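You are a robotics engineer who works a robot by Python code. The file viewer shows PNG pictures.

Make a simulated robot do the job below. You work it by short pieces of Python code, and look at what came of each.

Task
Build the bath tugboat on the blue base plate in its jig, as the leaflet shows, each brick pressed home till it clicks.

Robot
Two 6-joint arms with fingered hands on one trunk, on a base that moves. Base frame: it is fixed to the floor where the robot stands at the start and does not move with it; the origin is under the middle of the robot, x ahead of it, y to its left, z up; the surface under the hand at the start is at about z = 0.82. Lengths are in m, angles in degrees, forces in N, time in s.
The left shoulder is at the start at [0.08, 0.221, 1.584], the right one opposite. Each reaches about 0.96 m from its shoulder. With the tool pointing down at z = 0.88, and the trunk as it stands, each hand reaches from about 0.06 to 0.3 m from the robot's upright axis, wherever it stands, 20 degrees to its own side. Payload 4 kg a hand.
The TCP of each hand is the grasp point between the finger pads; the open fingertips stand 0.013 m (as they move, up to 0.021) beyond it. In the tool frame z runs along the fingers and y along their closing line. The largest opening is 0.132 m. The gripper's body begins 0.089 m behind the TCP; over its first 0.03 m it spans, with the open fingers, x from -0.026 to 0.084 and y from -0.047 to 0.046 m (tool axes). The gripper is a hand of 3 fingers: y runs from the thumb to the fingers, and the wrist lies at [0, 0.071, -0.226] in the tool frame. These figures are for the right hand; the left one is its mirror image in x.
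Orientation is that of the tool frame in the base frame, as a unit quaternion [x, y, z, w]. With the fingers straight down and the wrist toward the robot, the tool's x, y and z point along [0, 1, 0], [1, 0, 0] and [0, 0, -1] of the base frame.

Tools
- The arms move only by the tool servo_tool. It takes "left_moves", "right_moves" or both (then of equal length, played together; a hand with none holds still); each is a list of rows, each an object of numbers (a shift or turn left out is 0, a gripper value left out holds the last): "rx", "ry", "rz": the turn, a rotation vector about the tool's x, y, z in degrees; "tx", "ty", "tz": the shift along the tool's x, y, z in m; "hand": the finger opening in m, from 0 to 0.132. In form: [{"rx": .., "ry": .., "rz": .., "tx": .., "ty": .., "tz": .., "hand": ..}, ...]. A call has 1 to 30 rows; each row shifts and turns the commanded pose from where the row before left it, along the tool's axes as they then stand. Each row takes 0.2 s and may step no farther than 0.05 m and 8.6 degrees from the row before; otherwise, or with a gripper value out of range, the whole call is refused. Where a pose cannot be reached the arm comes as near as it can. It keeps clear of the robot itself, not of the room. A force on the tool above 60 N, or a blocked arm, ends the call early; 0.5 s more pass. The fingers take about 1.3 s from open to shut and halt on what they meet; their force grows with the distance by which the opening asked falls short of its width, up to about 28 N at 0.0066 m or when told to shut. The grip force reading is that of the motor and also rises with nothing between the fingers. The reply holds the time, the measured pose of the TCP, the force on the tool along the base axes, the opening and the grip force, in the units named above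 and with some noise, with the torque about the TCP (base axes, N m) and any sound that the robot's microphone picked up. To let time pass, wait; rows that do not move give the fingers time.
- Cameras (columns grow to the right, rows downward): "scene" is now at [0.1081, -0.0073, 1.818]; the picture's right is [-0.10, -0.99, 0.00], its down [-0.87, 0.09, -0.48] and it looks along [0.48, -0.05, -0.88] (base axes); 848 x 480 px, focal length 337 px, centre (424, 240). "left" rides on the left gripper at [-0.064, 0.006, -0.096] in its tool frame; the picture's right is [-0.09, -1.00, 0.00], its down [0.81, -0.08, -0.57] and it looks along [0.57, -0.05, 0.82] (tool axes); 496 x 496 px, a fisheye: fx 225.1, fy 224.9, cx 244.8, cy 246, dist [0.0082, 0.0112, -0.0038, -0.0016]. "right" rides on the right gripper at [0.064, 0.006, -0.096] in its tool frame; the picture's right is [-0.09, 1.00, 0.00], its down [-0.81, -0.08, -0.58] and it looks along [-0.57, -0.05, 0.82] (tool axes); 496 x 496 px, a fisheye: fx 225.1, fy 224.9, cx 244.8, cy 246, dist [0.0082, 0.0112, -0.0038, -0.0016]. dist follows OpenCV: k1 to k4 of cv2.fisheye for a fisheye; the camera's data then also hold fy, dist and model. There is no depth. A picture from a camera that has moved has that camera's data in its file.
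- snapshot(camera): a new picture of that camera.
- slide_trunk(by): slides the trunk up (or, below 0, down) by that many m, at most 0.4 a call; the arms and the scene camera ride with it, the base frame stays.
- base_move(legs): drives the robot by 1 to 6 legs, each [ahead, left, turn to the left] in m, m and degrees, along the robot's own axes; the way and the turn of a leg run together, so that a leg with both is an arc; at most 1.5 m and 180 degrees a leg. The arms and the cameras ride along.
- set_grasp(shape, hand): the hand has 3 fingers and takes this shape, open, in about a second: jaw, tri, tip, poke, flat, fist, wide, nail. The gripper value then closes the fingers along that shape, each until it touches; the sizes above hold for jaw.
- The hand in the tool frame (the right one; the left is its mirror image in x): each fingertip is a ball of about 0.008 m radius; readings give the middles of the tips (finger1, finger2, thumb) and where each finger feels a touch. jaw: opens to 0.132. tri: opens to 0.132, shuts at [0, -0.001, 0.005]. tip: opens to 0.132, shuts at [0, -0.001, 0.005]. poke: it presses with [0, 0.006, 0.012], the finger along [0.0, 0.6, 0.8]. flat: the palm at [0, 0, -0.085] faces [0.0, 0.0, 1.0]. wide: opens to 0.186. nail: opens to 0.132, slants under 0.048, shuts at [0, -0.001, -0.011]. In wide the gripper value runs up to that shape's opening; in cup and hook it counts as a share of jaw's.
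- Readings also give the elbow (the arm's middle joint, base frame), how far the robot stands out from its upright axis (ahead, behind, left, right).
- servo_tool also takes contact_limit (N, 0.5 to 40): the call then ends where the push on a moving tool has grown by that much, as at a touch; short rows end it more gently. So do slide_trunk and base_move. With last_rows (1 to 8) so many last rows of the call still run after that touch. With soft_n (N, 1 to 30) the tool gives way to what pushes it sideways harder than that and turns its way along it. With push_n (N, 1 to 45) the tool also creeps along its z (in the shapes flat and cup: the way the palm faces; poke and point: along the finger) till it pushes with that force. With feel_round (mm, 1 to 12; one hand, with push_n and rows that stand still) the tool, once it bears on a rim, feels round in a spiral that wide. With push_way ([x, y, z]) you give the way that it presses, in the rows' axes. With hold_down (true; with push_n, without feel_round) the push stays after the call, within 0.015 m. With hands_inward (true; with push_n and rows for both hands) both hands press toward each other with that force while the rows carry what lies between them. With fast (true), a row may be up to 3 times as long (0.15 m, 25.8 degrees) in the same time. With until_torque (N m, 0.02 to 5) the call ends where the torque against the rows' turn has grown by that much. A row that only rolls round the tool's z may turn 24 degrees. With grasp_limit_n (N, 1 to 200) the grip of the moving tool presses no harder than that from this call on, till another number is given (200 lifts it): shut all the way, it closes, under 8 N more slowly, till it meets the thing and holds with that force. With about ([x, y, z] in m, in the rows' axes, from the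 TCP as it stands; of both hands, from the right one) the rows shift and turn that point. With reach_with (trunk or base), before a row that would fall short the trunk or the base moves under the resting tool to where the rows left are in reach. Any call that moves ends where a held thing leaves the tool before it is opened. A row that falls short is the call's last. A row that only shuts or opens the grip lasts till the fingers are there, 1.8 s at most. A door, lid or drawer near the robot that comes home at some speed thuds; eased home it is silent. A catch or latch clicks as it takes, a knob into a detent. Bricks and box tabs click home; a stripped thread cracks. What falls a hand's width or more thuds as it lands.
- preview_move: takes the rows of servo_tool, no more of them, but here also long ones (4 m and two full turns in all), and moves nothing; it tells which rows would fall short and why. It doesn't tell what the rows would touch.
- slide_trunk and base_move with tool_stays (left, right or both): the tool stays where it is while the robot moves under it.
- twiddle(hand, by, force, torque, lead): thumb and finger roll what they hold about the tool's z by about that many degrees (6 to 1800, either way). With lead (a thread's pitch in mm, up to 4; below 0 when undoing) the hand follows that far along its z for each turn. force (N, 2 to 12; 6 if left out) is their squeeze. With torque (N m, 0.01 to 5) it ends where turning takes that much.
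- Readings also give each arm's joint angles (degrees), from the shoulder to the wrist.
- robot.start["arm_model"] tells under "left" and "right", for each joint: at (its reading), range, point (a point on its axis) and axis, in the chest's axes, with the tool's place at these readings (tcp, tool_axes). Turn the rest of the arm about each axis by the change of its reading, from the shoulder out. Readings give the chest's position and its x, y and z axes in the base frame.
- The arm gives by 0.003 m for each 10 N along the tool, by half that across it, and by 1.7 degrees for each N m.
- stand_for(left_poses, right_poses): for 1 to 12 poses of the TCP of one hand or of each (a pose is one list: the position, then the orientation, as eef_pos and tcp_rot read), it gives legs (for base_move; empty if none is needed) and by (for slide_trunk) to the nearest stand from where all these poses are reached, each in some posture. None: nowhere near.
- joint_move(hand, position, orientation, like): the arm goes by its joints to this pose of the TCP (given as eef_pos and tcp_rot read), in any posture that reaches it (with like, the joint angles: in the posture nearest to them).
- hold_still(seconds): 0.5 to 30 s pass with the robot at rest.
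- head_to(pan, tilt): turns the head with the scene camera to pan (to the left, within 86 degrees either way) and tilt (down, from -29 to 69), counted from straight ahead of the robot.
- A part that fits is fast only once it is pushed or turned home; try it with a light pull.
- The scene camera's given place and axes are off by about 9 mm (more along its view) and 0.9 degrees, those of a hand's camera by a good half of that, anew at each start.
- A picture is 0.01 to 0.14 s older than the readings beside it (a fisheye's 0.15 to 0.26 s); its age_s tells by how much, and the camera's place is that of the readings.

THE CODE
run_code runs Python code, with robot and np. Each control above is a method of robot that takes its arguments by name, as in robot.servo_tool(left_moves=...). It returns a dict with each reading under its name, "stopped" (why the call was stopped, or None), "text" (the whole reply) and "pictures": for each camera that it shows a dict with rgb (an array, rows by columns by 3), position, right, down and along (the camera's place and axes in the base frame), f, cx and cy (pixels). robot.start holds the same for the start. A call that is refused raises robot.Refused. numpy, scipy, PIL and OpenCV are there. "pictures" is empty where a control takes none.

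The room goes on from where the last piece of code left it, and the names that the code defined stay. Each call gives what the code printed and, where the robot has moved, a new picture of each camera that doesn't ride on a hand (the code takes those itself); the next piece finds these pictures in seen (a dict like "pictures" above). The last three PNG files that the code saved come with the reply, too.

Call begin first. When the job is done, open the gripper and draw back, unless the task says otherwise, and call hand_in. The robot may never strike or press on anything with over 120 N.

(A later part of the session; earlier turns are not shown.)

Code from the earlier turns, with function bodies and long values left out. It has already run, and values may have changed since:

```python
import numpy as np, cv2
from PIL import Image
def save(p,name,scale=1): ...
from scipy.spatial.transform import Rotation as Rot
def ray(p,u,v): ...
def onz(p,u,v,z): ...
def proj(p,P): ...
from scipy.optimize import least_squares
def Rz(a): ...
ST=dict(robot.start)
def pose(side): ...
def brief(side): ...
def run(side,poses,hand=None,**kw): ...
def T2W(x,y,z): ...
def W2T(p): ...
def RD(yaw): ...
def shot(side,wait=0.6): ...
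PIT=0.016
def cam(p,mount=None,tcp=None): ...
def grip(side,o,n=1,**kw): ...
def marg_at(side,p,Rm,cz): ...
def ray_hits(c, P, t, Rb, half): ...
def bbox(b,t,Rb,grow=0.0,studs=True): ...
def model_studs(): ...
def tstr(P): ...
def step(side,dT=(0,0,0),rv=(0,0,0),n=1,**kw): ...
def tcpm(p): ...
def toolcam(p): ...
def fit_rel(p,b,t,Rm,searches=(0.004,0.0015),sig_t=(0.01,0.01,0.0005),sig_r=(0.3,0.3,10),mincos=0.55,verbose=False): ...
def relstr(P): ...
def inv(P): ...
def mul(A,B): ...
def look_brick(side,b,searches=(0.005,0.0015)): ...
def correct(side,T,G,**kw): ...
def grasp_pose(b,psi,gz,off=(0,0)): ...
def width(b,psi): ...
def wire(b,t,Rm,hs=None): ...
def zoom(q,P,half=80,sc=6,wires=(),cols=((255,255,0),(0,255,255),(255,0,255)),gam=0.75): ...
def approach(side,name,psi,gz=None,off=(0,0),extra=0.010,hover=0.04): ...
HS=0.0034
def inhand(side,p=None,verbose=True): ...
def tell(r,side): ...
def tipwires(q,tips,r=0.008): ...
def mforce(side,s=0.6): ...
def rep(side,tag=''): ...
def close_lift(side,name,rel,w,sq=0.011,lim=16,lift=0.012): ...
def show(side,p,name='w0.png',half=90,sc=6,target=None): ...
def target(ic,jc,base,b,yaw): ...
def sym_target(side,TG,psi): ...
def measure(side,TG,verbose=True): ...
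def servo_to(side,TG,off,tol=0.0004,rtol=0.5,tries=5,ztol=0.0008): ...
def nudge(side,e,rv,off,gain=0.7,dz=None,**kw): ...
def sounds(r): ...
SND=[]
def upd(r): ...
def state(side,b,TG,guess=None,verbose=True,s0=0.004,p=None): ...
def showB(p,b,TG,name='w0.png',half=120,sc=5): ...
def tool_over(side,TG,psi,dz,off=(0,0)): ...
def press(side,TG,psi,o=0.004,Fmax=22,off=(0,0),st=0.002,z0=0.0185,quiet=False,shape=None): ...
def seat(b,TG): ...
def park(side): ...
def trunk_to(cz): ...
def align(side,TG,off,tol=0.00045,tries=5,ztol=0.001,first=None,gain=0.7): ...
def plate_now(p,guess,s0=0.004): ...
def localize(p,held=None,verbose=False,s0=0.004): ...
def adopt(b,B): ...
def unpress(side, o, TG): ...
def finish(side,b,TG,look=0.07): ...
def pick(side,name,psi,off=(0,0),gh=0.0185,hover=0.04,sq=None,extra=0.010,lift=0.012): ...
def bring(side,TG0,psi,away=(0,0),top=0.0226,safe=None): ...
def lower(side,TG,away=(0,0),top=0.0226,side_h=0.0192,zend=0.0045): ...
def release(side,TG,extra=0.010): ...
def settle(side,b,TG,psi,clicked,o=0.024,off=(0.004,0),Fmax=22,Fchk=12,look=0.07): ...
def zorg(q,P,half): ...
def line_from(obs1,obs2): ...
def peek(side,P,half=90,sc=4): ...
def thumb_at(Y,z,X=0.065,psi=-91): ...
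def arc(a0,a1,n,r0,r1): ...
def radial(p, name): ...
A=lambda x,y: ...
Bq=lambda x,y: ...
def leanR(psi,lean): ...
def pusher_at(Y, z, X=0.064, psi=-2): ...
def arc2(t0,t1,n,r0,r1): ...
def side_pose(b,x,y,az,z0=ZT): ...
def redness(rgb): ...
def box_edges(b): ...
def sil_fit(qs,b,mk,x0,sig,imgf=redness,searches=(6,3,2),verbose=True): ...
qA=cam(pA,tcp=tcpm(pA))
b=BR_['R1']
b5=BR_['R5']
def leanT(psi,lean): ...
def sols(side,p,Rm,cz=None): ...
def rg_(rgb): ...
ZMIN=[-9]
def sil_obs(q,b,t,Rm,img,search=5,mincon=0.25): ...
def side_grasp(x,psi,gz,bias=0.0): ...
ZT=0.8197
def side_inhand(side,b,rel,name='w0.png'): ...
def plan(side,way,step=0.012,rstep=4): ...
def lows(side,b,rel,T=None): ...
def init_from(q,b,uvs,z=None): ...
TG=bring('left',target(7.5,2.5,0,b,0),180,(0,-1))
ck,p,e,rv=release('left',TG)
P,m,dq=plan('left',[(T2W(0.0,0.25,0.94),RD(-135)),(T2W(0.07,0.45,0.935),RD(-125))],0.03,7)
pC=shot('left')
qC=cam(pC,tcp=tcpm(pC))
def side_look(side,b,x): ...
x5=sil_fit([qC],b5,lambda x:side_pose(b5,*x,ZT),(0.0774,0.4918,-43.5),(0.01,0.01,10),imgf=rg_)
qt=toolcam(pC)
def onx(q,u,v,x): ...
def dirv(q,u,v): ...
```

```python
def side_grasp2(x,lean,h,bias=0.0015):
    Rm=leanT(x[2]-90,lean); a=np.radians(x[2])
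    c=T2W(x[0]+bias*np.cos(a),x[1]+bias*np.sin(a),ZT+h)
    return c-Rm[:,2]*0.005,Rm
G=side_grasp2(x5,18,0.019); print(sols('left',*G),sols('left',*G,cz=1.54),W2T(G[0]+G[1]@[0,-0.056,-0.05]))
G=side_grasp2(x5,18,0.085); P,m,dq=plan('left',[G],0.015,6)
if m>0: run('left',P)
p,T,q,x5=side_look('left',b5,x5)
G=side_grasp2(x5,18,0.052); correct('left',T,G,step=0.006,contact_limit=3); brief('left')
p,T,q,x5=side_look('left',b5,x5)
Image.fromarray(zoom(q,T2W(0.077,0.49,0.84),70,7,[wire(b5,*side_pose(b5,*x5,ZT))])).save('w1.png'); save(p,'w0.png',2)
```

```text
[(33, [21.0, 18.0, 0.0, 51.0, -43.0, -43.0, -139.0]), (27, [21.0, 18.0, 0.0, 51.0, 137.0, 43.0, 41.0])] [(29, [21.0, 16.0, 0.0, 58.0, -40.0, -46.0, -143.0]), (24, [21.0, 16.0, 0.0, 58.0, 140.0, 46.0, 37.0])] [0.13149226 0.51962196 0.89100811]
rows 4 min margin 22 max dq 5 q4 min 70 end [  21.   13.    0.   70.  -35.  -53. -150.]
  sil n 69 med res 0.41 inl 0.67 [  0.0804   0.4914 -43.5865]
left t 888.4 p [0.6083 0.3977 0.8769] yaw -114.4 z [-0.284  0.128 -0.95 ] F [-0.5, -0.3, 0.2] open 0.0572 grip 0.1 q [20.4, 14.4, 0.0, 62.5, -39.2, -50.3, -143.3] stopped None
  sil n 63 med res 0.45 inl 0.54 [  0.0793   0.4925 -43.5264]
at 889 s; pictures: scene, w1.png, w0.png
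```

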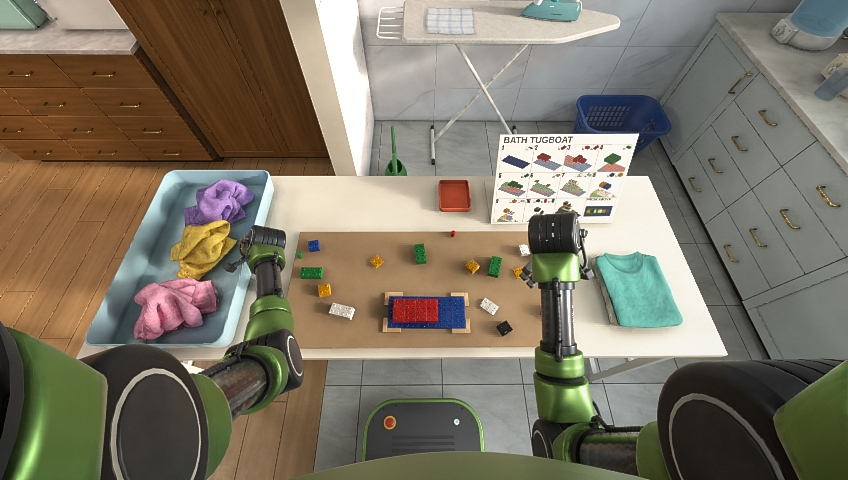

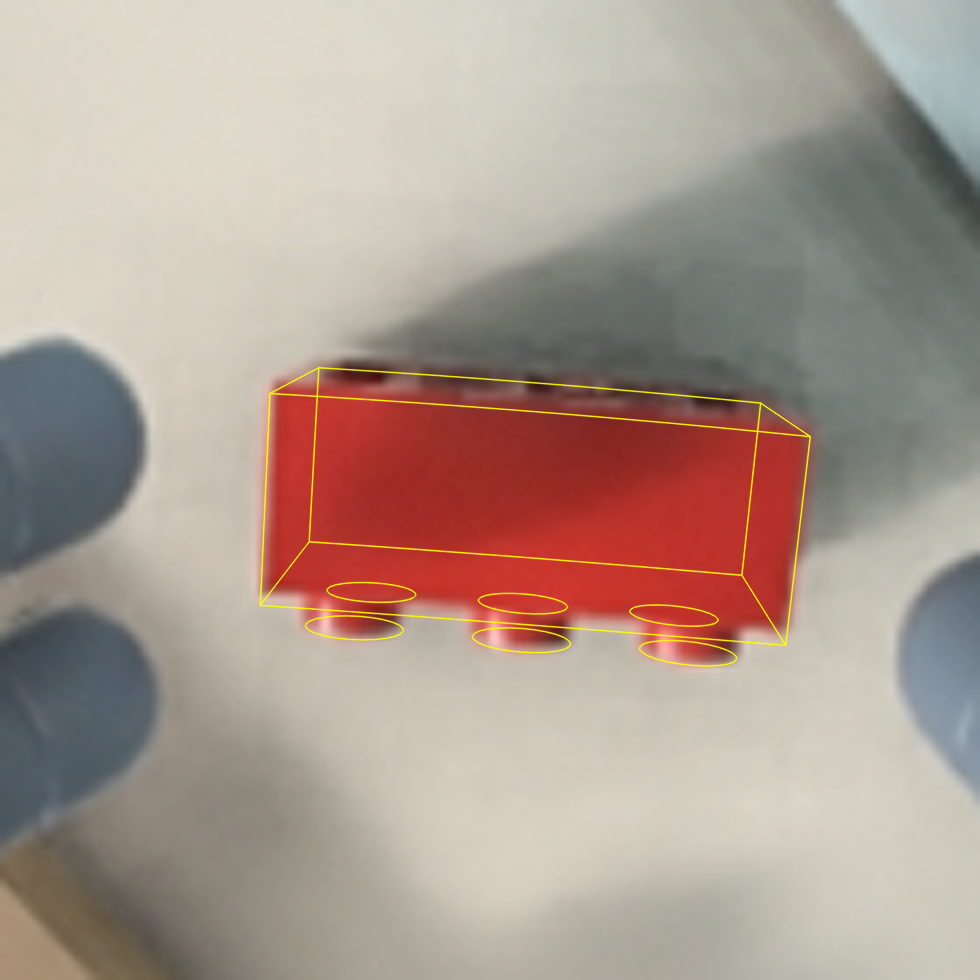

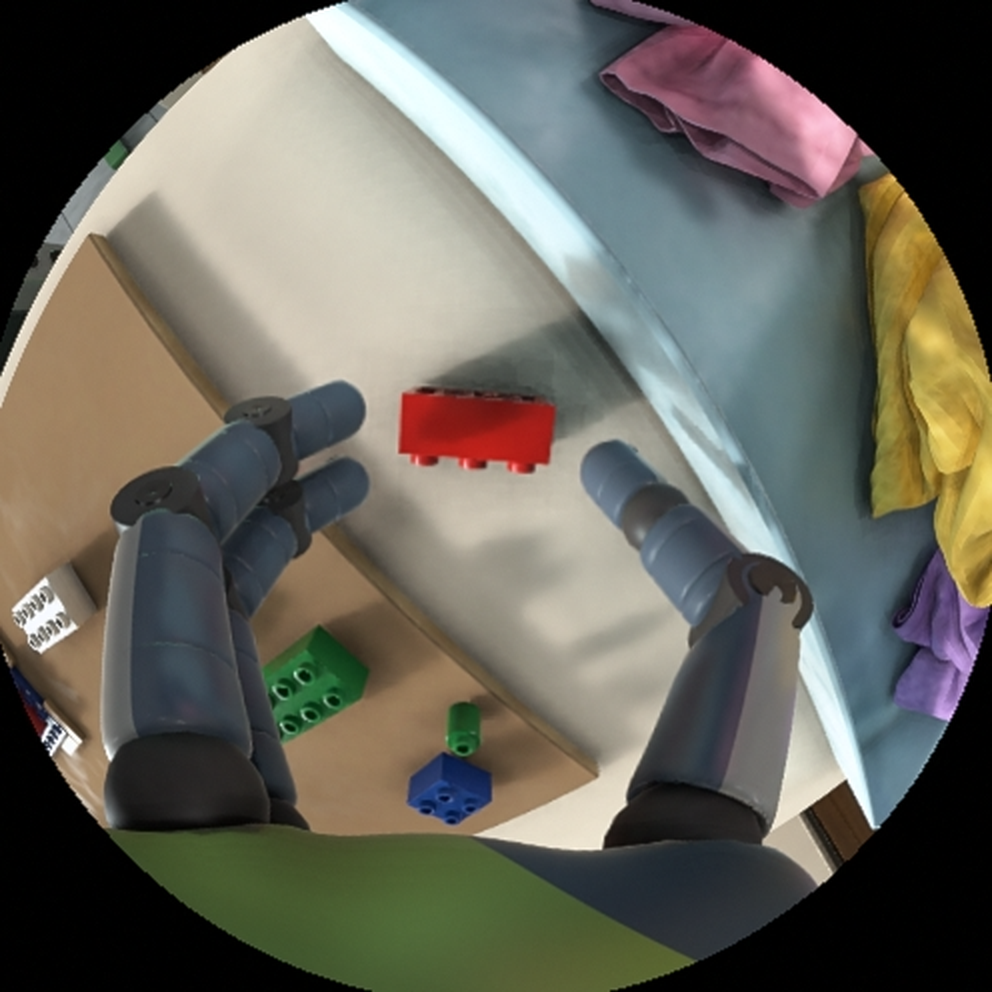

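```python
ZMIN[0]=ZT+0.004
p,T,q,x5=side_look('left',b5,x5)
G=side_grasp2(x5,18,0.032); correct('left',T,G,step=0.005,contact_limit=3); brief('left')
p,T,q,x5=side_look('left',b5,x5)
G=side_grasp2(x5,18,0.019); correct('left',T,G,step=0.004,contact_limit=3); brief('left')
for k in range(3):
    p,T,q,x5=side_look('left',b5,x5); G=side_grasp2(x5,18,0.019); e=mul(inv(T),G); print((e[0]*1000).round(2),ST['left_mean force'])
    if np.abs(e[0]).max()<0.0008 or k==2 or np.abs(ST['left_mean force']).max()>1.5: break
    correct('left',T,G)
Image.fromarray(zoom(q,T2W(0.077,0.49,0.84),90,6,[wire(b5,*side_pose(b5,*x5,ZT))])).save('w1.png'); save(p,'w0.png',2)
```

```text
sil n 54 med res 0.30 inl 0.61 [  0.0793   0.4925 -43.3941]
left t 891.7 p [0.6052 0.4012 0.8537] yaw -114.0 z [-0.283  0.125 -0.951] F [-0.6, -0.3, -0.2] open 0.0572 grip 0.0 q [20.8, 16.2, 0.0, 55.9, -41.8, -46.8, -139.3] stopped None
  sil n 33 med res 0.32 inl 0.76 [  0.0788   0.4936 -44.8184]
left t 893.4 p [0.6064 0.4003 0.8447] yaw -115.4 z [-0.284  0.133 -0.95 ] F [0.2, 0.5, 0.3] open 0.0572 grip 0.1 q [20.9, 16.8, 0.0, 53.2, -42.7, -44.3, -138.9] stopped None
  sil n 32 med res 0.45 inl 0.69 [  0.0786   0.4937 -43.5883]
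[ 0.04 -0.18 -0.07] [0.07, 0.25, 0.06]
at 894 s; pictures: scene, w1.png, w0.png
```

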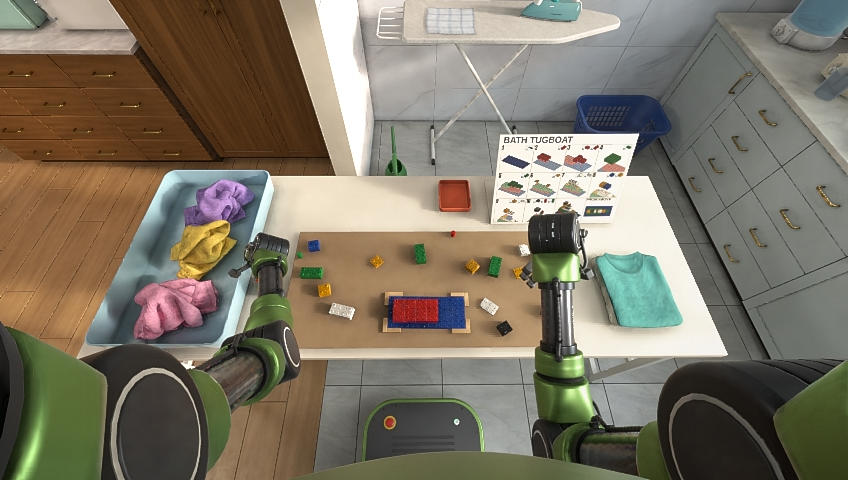

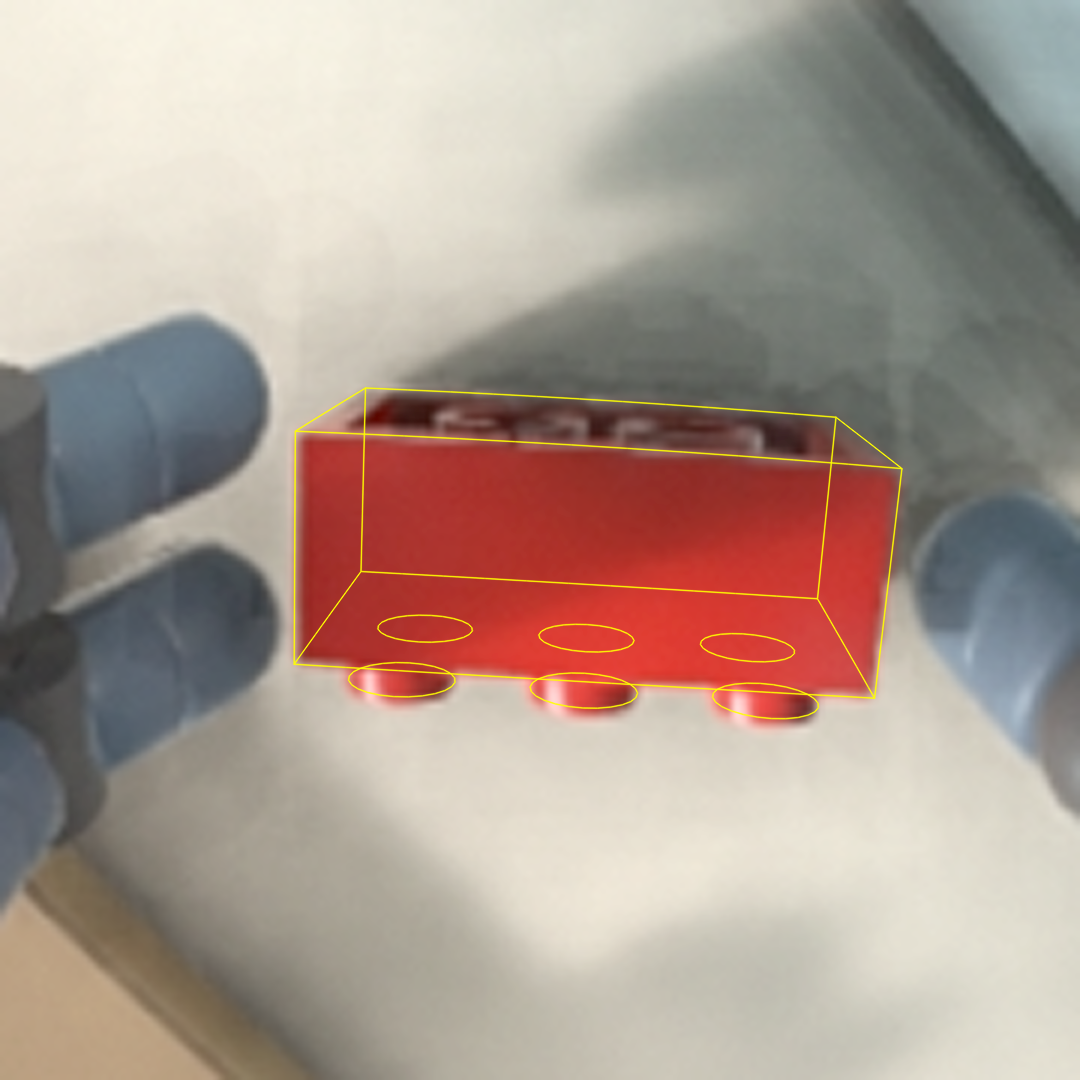

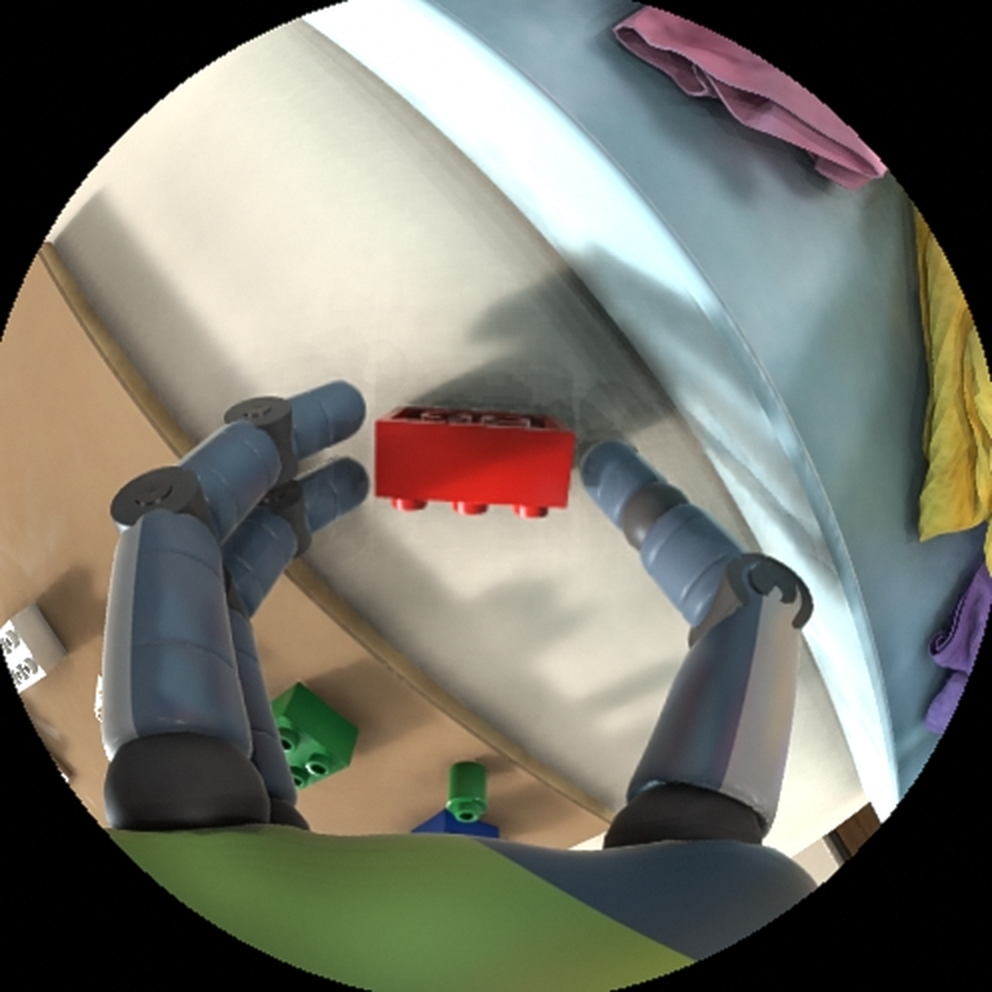

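```python
rel=mul(inv(T),side_pose(b5,*x5,ZT)); w=0.048; up=pose('left')[1].T@[0,0,0.004]; u=dict(tx=float(up[0]),ty=float(up[1]),tz=float(up[2]))
r=upd(robot.servo_tool(left_moves=[dict(hand=w-0.0135,tz=-0.0002),dict(tz=-0.0002)]+[u]*3,grasp_limit_n=16)); print(r['stopped'])
rep('left','held'); p,rel5=side_inhand('left',b5,rel)
```

```text
None
held z 0.8559 F [ 0.4  -0.31 -0.13] open 0.0406 grip 16.0 tips [[-12.5, 30.4, 5.2], [12.0, 25.2, 4.9], [-0.6, -27.2, 3.0]] touch [[-0.0108, 0.0268, 0.0052], [0.0074, 0.0221, 0.007], [-0.0011, -0.0208, 0.0027]]
  sil n 21 med res 0.17 inl 1.00 [ 4.0000e-04  2.3000e-03 -2.5000e-03  9.8390e-01  5.5758e+00  7.8775e+00]
  body centre in tool mm [-0.   2.2  5.7] stud dir [ 0.91  0.11 -0.4 ]
at 897 s; pictures: scene, w0.png
```

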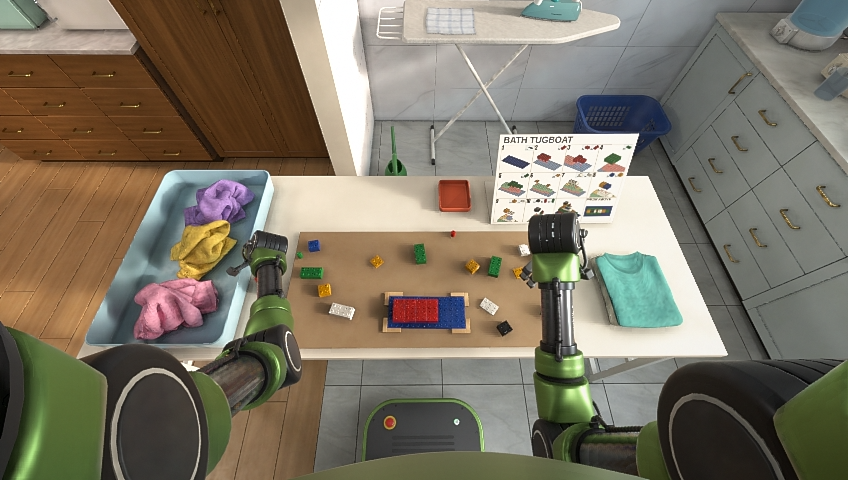

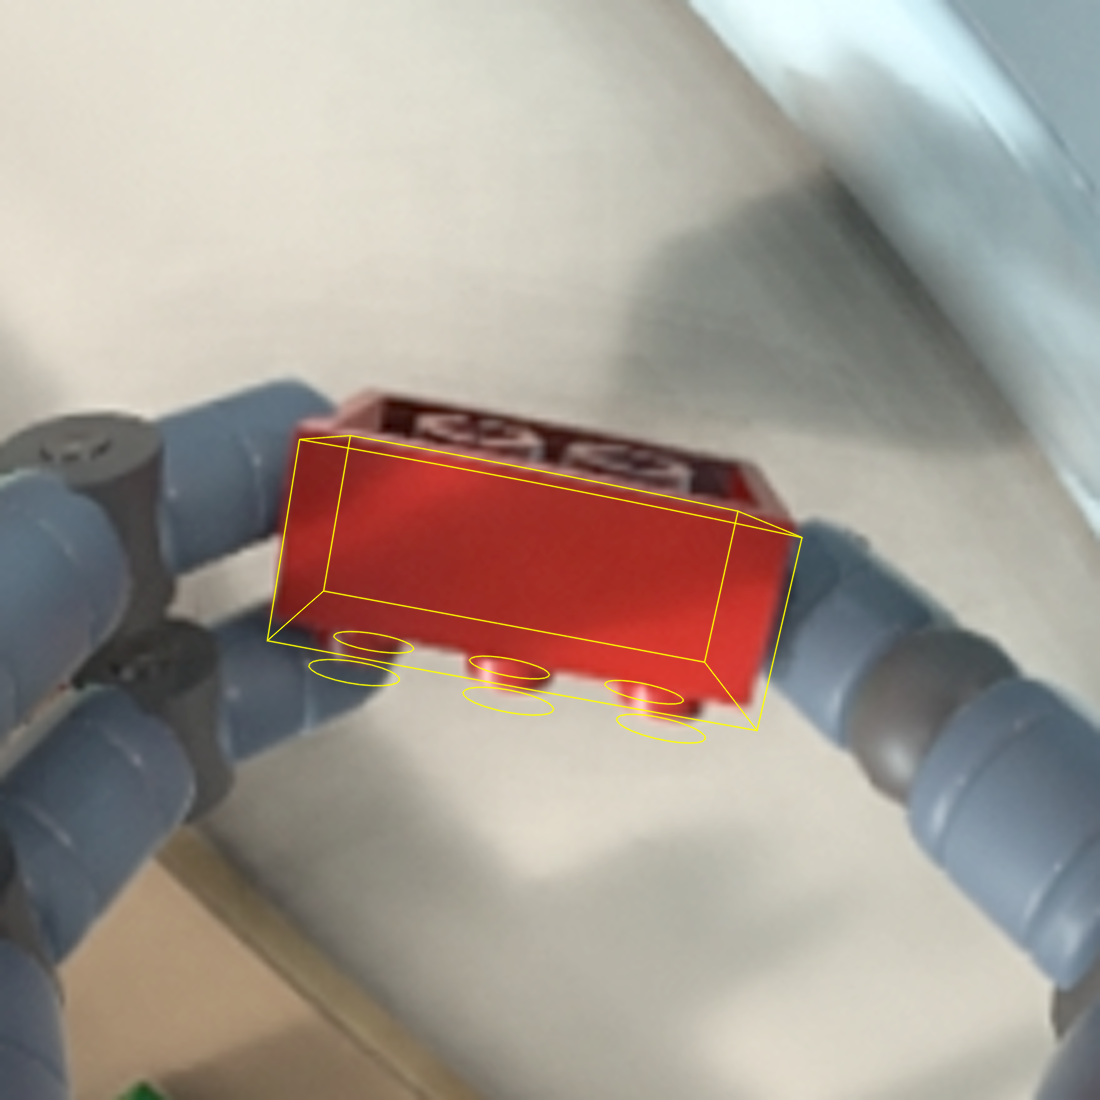

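```python
def corner_fit(q,b,rel,c0,half,sc,obs):
    c=proj(q,c0); x0=int(np.clip(c[0]-half,0,496-2*half)); y0=int(np.clip(c[1]-half,0,496-2*half))
    uv=(np.array(obs,float)+0.5)/sc-0.5+[x0,y0]
    hx,hy=b['nx']*PIT/2-0.0001,b['ny']*PIT/2-0.0001
    C=np.array([[sx*hx,sy*hy,z] for sx in(-1,1) for sy in(-1,1) for z in(-HS,-HS-b['h'])])
    return uv,C
q=toolcam(p); c0=rel[0]+rel[1]@[0,0,-HS-b5['h']/2]
uv,C=corner_fit(q,b5,rel,c0,110,5,[(298,423),(797,527),(752,705),(276,622),(365,388),(755,463)])
hx=0.0239; sx=1 if (rel[1][:,0]@[0,1,0])>0 else -1   # local x of the finger end
L=np.array([[sx*hx,.0159,-HS-.0192],[-sx*hx,.0159,-HS-.0192],[-sx*hx,.0159,-HS],[sx*hx,.0159,-HS],[sx*hx,-.0159,-HS-.0192],[-sx*hx,-.0159,-HS-.0192]])
def mk(x): return rel[0]+x[:3],Rot.from_rotvec(x[3:]).as_matrix()@rel[1]
s=least_squares(lambda x:(proj(q,mk(x)[0]+L@mk(x)[1].T)-uv).ravel(),np.zeros(6),x_scale=1e-3); rel5=mk(s.x)
print(s.fun.round(1),((rel5[0]+rel5[1]@[0,0,-HS-.0096])*1000).round(1),rel5[1].round(2))
way=[(pose('left')[0]+[0,0,0.016],pose('left')[1]),(T2W(0.02,0.44,0.874),leanT(-115,8)),(T2W(-0.045,0.37,0.874),leanT(-80,0))]
P,m,dq=plan('left',way)
if m>0 and dq<20:
    run('left',P); rep('left'); p=shot('left'); Image.fromarray(zoom(toolcam(p),c0,110,5,[wire(b5,*rel5)])).save('w0.png')
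```

```text
[ 0.1  0.8  0.4 -0.7 -0.3  0.6 -0.2 -0.7  0.1 -0.  -0.2 -0. ] [-2.6  1.7  9. ] [[ 0.1  -0.26  0.96]
 [-0.99  0.02  0.11]
 [-0.05 -0.97 -0.26]]
rows 18 min margin 29 max dq 4 q4 min 57 end [ 13.  -8.   0.  90. -40. -81. -88.]
 z 0.8724 F [ 0.21 -0.12 -0.15] open 0.0401 grip 15.9 tips [[-11.9, 29.4, 4.2], [12.3, 24.2, 5.4], [-0.1, -27.7, 2.6]] touch [[-0.0114, 0.0253, 0.0054], [0.0089, 0.022, 0.0072], [-0.0005, -0.0223, 0.004]]
at 903 s; pictures: scene, w0.png
```

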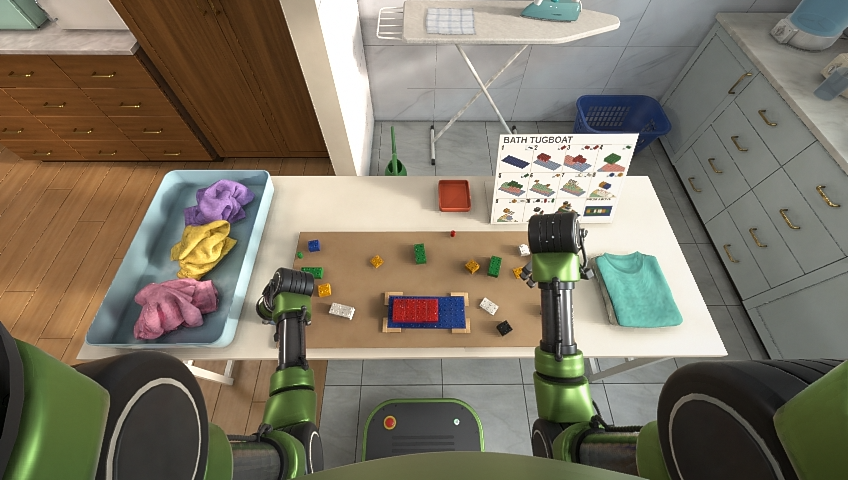

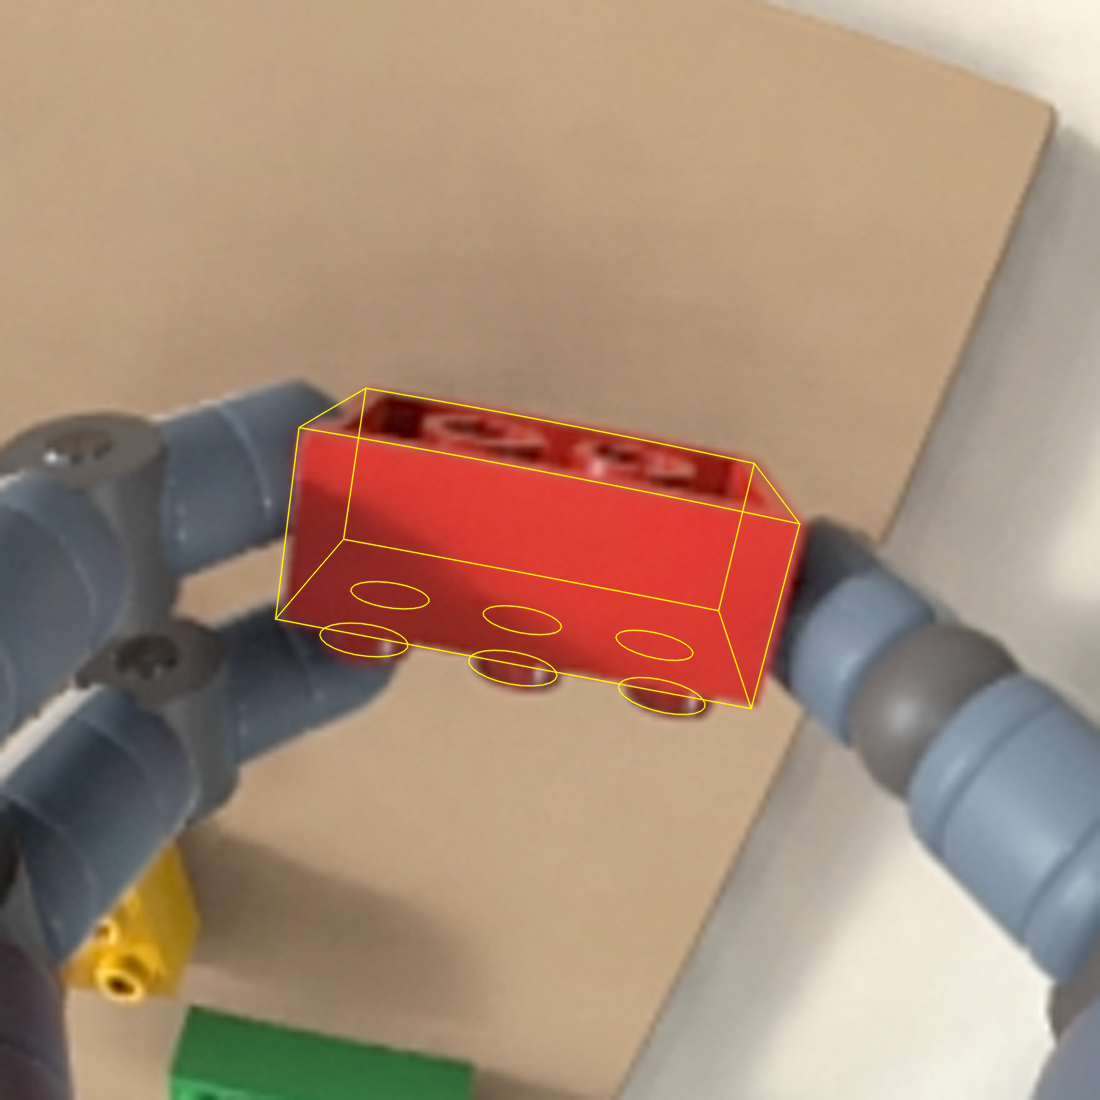

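```python
Rl=leanT(-42,-50)
P,m,dq=plan('left',[(T2W(-0.048,0.368,0.872),leanT(-50,-15)),(T2W(-0.048,0.368,0.868),Rl)],rstep=3.5)
if m>0 and dq<20:
    run('left',P); rep('left'); p=shot('left'); Image.fromarray(zoom(toolcam(p),c0,110,5,[wire(b5,*rel5)])).save('w0.png'); save(p,'w1.png',2); print(lows('left',b5,rel5))
```

```text
rows 21 min margin 24 max dq 5 q4 min 80 end [ -8. -15.   0.  80. -58. -88.  -1.]
 z 0.8705 F [-0.02  0.18 -0.08] open 0.0401 grip 16.2 tips [[-11.9, 29.4, 4.2], [12.3, 24.2, 5.4], [-0.1, -27.7, 2.6]] touch [[-0.0111, 0.0249, 0.0043], [0.0079, 0.0217, 0.0075], [-0.0006, -0.0221, 0.0045]]
(np.float64(0.01192969995813875), np.float64(0.017780009814574727), np.float64(25.80077550986047))
at 909 s; pictures: scene, w0.png, w1.png
```

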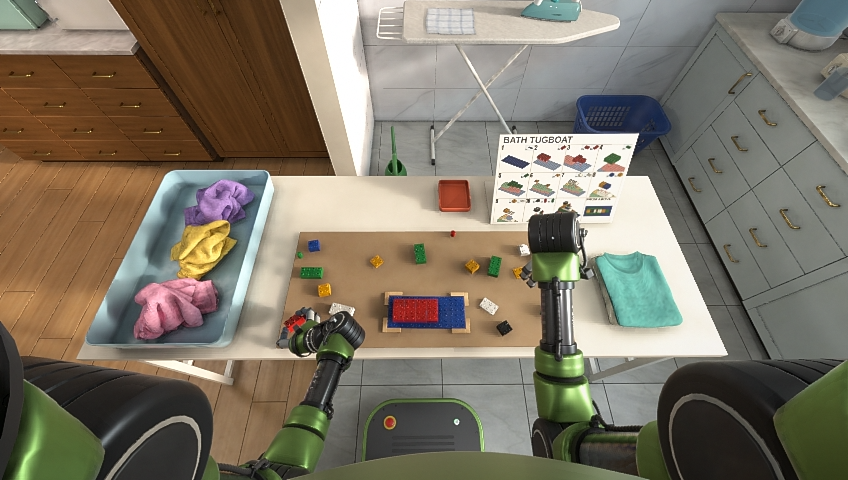

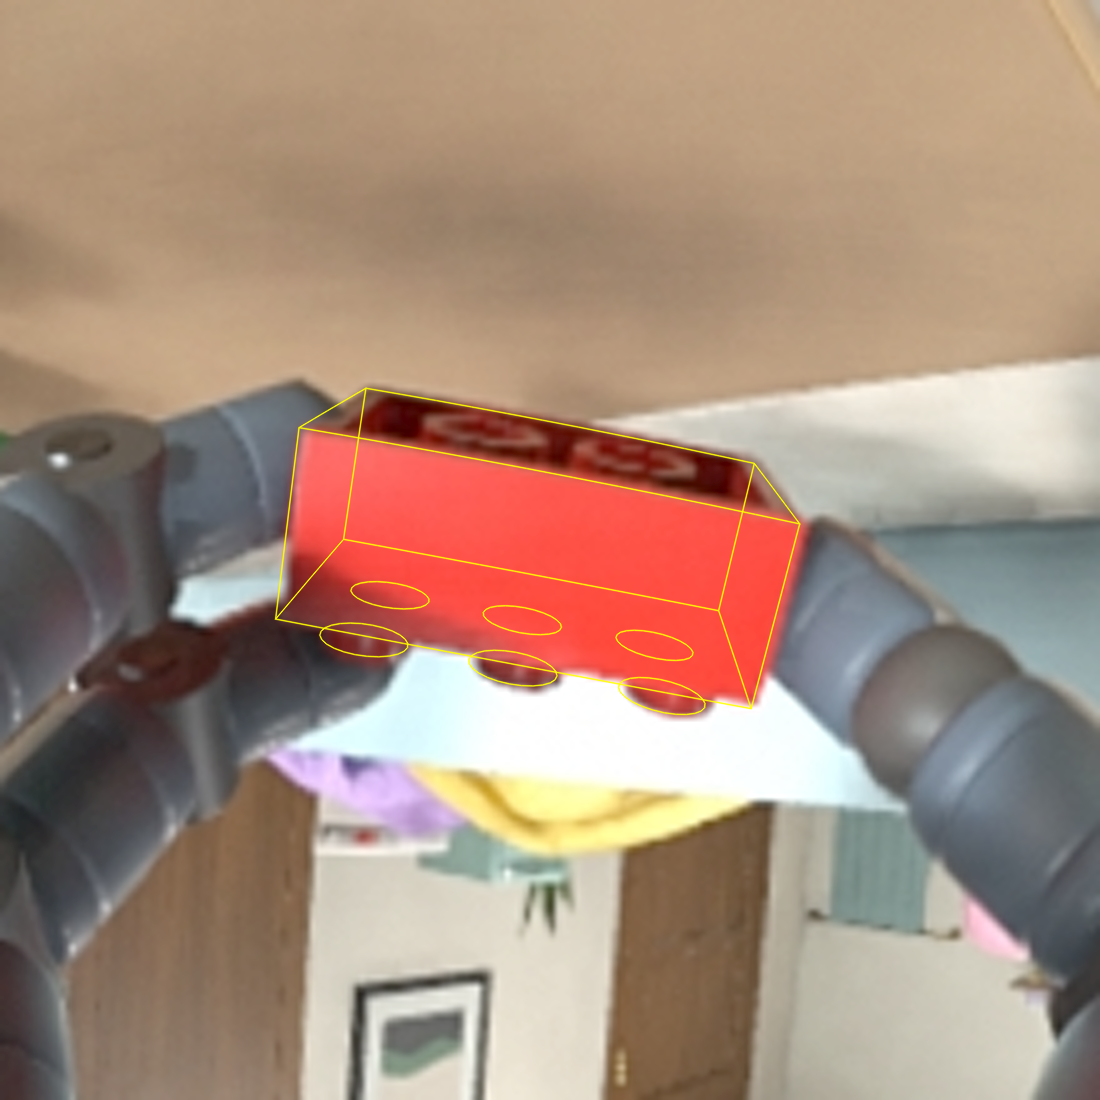

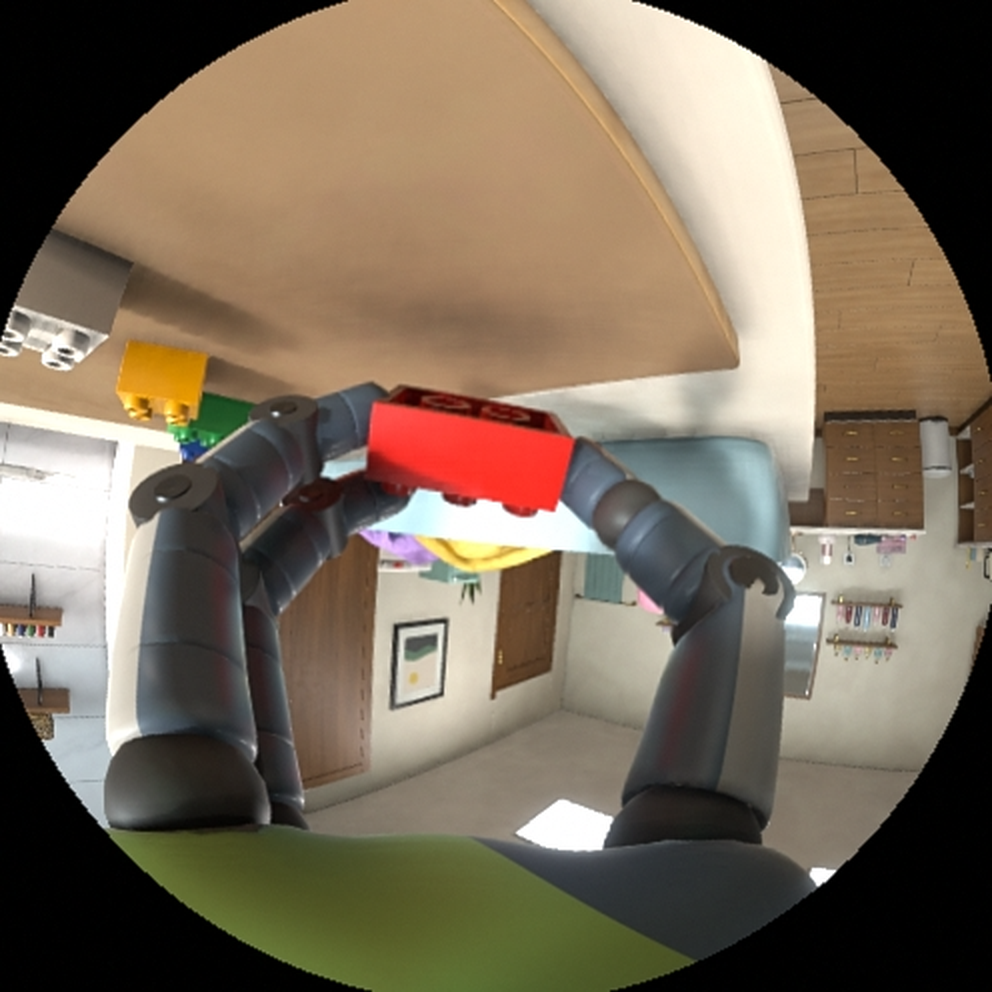

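```python
step('left',(0,0,-0.0112),n=5,contact_limit=3); rep('left'); print(lows('left',b5,rel5))
grip('left',0.066,2); p=shot('left'); save(p,'w1.png',1)
step('left',(0,0,0.035),n=4)
P,m,dq=plan('left',[(T2W(-0.048,0.368,0.895),RD(-70)),(T2W(-0.048,0.368,0.895),RD(-135))],0.02,7)
if m>0: run('left',P)
p=shot('left'); save(p,'w0.png',2)
```

```text
z 0.8600 F [ 0.05 -0.23  0.1 ] open 0.0401 grip 15.9 tips [[-11.9, 29.4, 4.2], [12.3, 24.2, 5.4], [-0.1, -27.7, 2.6]] touch [[-0.0103, 0.025, 0.0034], [0.0071, 0.0219, 0.0076], [-0.0007, -0.0216, 0.0036]]
(np.float64(0.001429699958138686), np.float64(0.007280009814574662), np.float64(25.80077550986047))
rows 19 min margin 24 max dq 9 q4 min 88 end [  20.  -17.    0.  101.  -20.  -49. -147.]
at 921 s; pictures: scene, w1.png, w0.png
```

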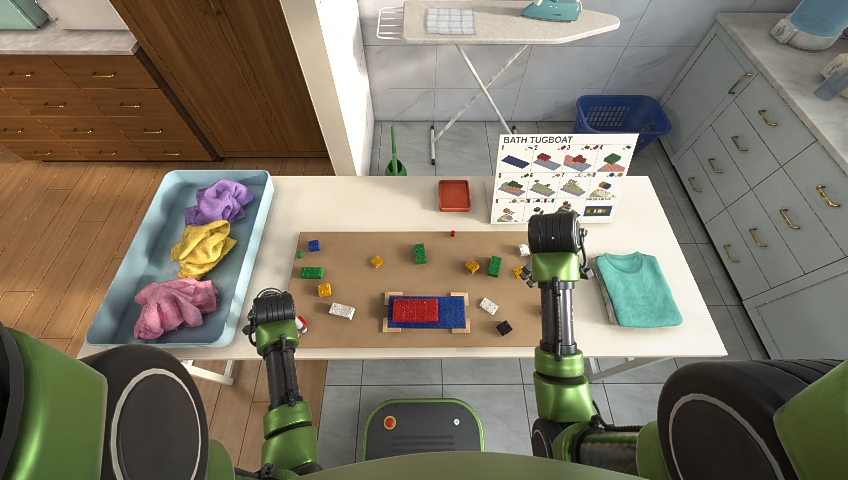

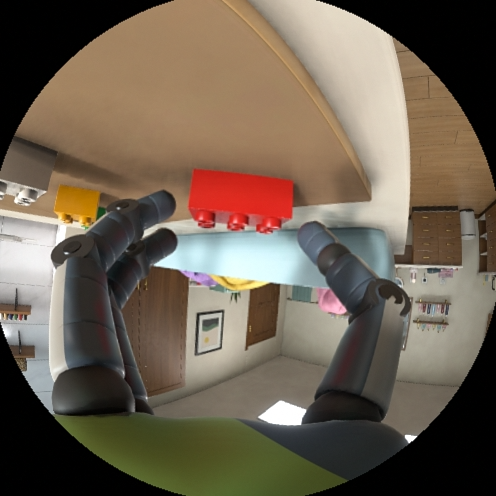

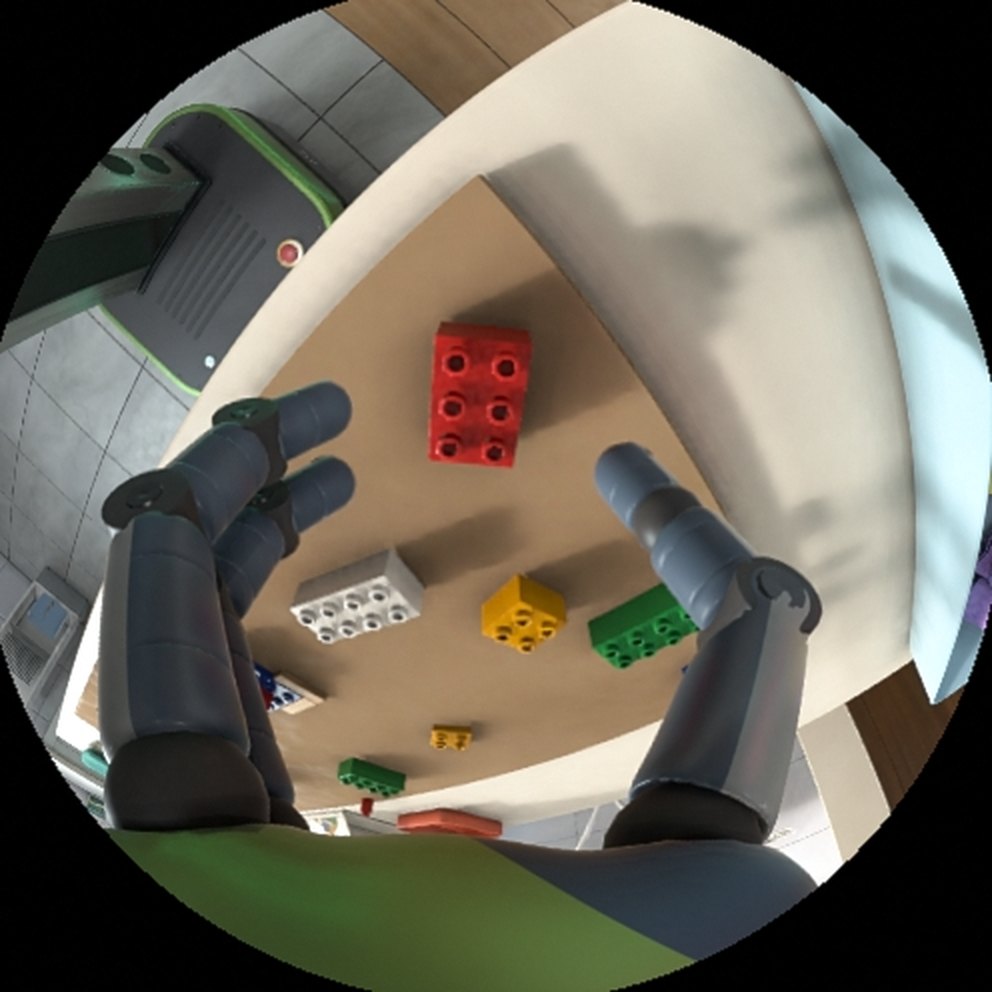

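```python
q=cam(p,tcp=tcpm(p)); b=b5
init_from(q,b,np.array([(456,362),(507,367),(449,446),(495,451)])/2)
look_brick('left',b)
p=pick('left','R5',-135,off=(0.001,0),gh=0.0168); show('left',p)
```

```text
R5 [-0.0472  0.3675  0.8556] -46.071834710233674 0.031217362585458975
  studs 6 res 0.07 in tool mm [ 2.13 -0.07 39.87] yaw 1.02 tilt(x,y) [-0.07 -0.56]
clearance (np.float64(0.06553039663995325), 'W1')
  studs 6 res 0.09 in tool mm [-0.05 -0.78 34.29] yaw 0.32 tilt(x,y) [-0.17  0.17]
  studs 6 res 0.10 in tool mm [-4.800e-01 -1.000e-02  1.363e+01] yaw -0.14 tilt(x,y) [-0.15  0.21]
  studs 6 res 0.15 in tool mm [-1.72  0.1  -6.25] yaw -0.15 tilt(x,y) [ 0.18 -0.11]
  studs 6 res 0.11 in tool mm [-1.02 -0.53 -5.77] yaw 0.35 tilt(x,y) [0.2  0.02]
grasp error mm [-0.04 -0.53  0.03] zseen 0.8559
held z 0.8614 F [ 0.05 -0.17  0.06] open 0.0227 grip 6.6 tips [[-12.6, 18.9, 4.9], [12.1, 18.0, 5.3], [-0.3, -19.0, 3.1]] touch [[-0.0119, 0.0167, 0.0048], [0.0114, 0.0168, 0.0048], [-0.0003, -0.016, 0.0035]]
  studs 6 res 0.09 in tool mm [-1.47  0.13 -5.67] yaw 0.28 tilt(x,y) [-0.34  0.55]
at 931 s; pictures: scene, w0.png
```

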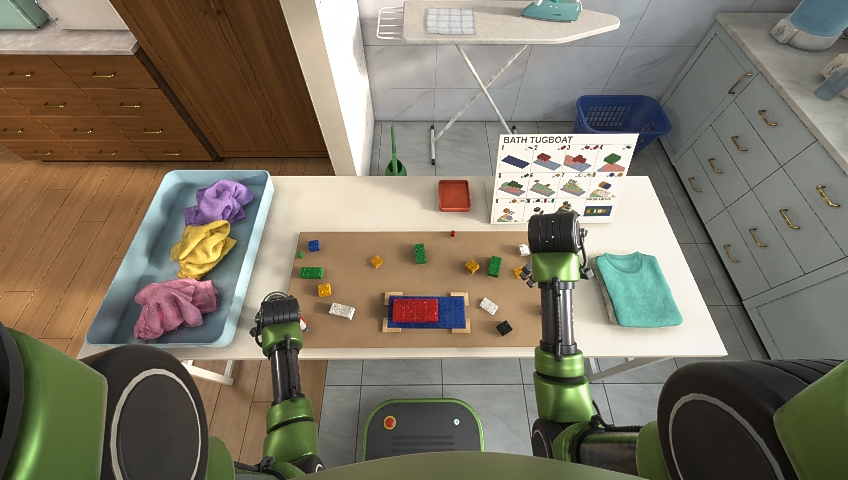

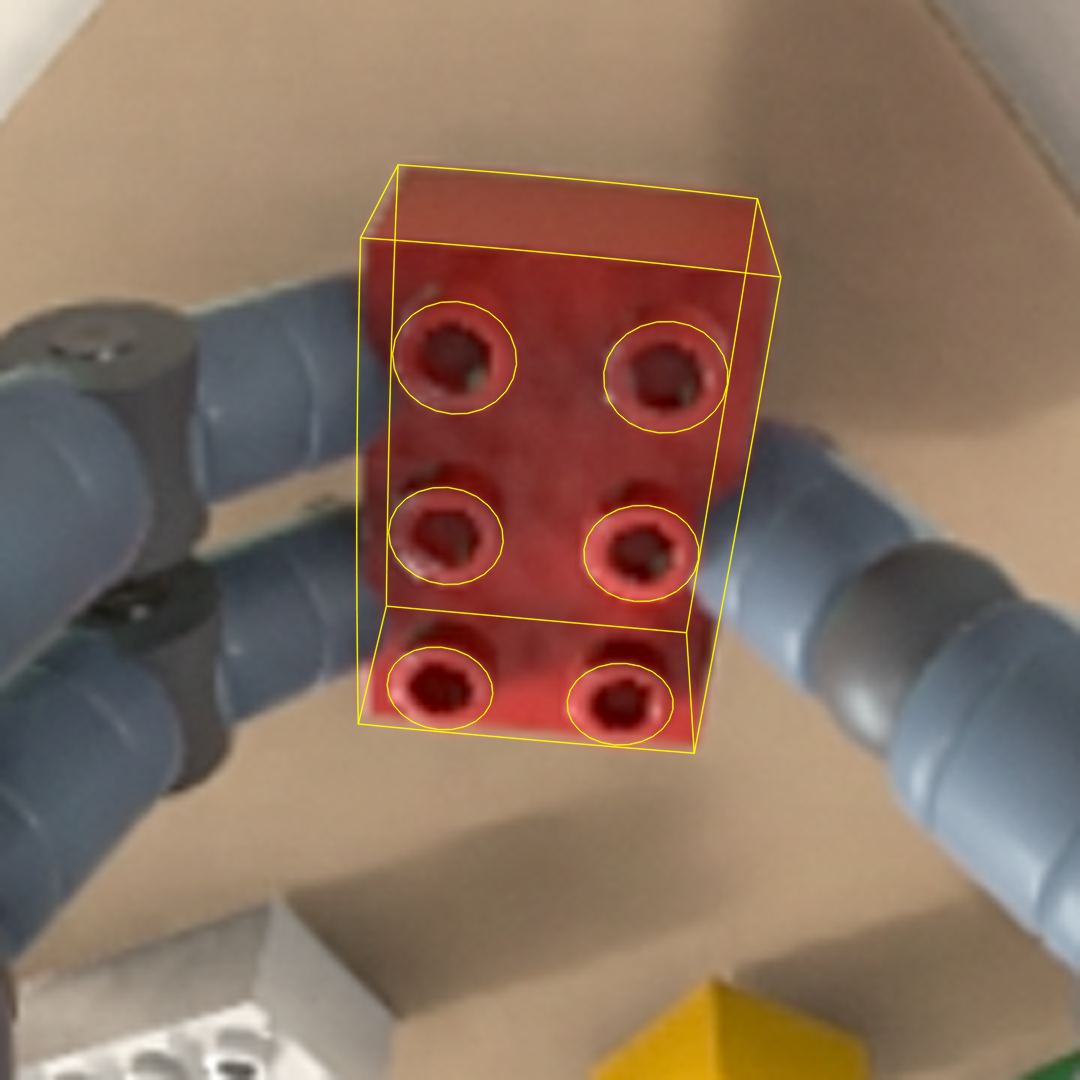

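```python
TG=bring('left',target(10,2.5,0,b,90),180,(0,-1)); brief('left')
m=lower('left',TG,(0,-1)); show('left',m[0],'w1.png',target=TG,half=120,sc=4)
if np.abs(m[2][:2]).max()<0.0009 and m[2][2]<0.0065:
    ck,p,e,rv=release('left',TG); print('click on release',ck)
    if np.abs(e[:2]).max()<0.0012 and np.abs(rv).max()<4: settle('left',b,TG,180,ck,o=0.004,off=(0.002,0))
    else: showB(p,b,TG)
```

```text
left t 937.8 p [ 0.7108 -0.1489  0.891 ] yaw -160.5 z [-0.017  0.007 -1.   ] F [0.6, 0.1, 0.5] open 0.0225 grip 7.2 q [-47.8, 2.9, 0.0, 81.6, -32.7, -60.1, -122.9] stopped None
  bottom err mm [-0.89 -4.   33.78] rot [ 0.43 -0.52  0.31] | n 45 rel [-1.4 -0.  -5.7] F [-0.31, 0.23, -0.35] grip 6.7
  bottom err mm [-0.27 -2.41 25.84] rot [ 0.7  -1.56 -0.32] | n 31 rel [-1.4  0.5 -5.5] F [-0.04, 0.14, -0.04] grip 5.0
  bottom err mm [ 0.09 -2.88 26.35] rot [-0.15 -0.24 -0.27] | n 31 rel [-1.3  0.3 -6.1] F [-0.19, 0.09, -0.14] grip 10.6
  bottom err mm [ 0.6  -1.57 14.58] rot [-0.05 -0.47 -0.29] | n 23 rel [-1.3  0.4 -6.1] F [0.1, 0.15, -0.47] grip 10.2
  bottom err mm [ 0.53 -1.04 12.79] rot [ 0.02 -0.44 -0.22] | n 24 rel [-1.3  0.4 -6.1] F [-0.02, 0.0, -0.37] grip 10.8
  bottom err mm [ 0.68 -0.31 13.2 ] rot [ 0.29 -0.45 -0.27] | n 24 rel [-1.5  0.1 -6.1] F [0.01, 0.05, 0.05] grip 10.0
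  bottom err mm [ 0.51  0.05 13.49] rot [ 0.38 -0.36 -0.39] | n 24 rel [-1.4  0.1 -6.1] F [0.28, -0.29, -0.06] grip 9.5
  bottom err mm [-0.61 -0.6  12.84] rot [ 0.3  -0.3   0.15] | n 24 rel [-1.4  0.2 -6. ] F [-0.09, 0.04, -0.01] grip 10.2
  bottom err mm [-0.71 -0.1  10.34] rot [ 0.35 -0.29  0.07] | n 24 rel [-1.4  0.1 -6.1] F [-0.03, -0.14, -0.1] grip 10.1
  bottom err mm [ 0.04 -0.98  6.92] rot [ 0.28 -0.3   0.06] | n 24 rel [-1.4  0.1 -6.1] F [-0.15, 0.46, -0.14] grip 10.0
  bottom err mm [-1.05 -0.5   5.22] rot [ 0.38 -0.37  0.07] | n 27 rel [-1.4  0.1 -6.1] F [-0.17, 0.28, -0.44] grip 9.6
  bottom err mm [-0.18  0.02  4.61] rot [ 0.38 -0.3   0.06] | n 26 rel [-1.4  0.1 -6.1] F [-0.24, 0.26, 0.19] grip 10.0
  R5 top err mm [-0.1   0.04  3.99] rot [ 0.02 -0.38  0.04] | studs 6 res 0.04 nloc 28
click on release False
  SOUND ['heard: click']
  press: click True F [-2.83, 0.18, 13.71] tips [[-11.7, 11.1, 4.0], [11.5, 7.8, 4.8], [-0.4, -11.2, 4.7]]
  R5 top err mm [0.04 0.19 0.48] rot [-0.13 -0.02  0.08] | studs 6 res 0.05 nloc 57
  plate offset mm [-0.4 -1.1 -0.8]
  ==> R5 clicked
at 968 s; pictures: scene, w1.png, w0.png
```

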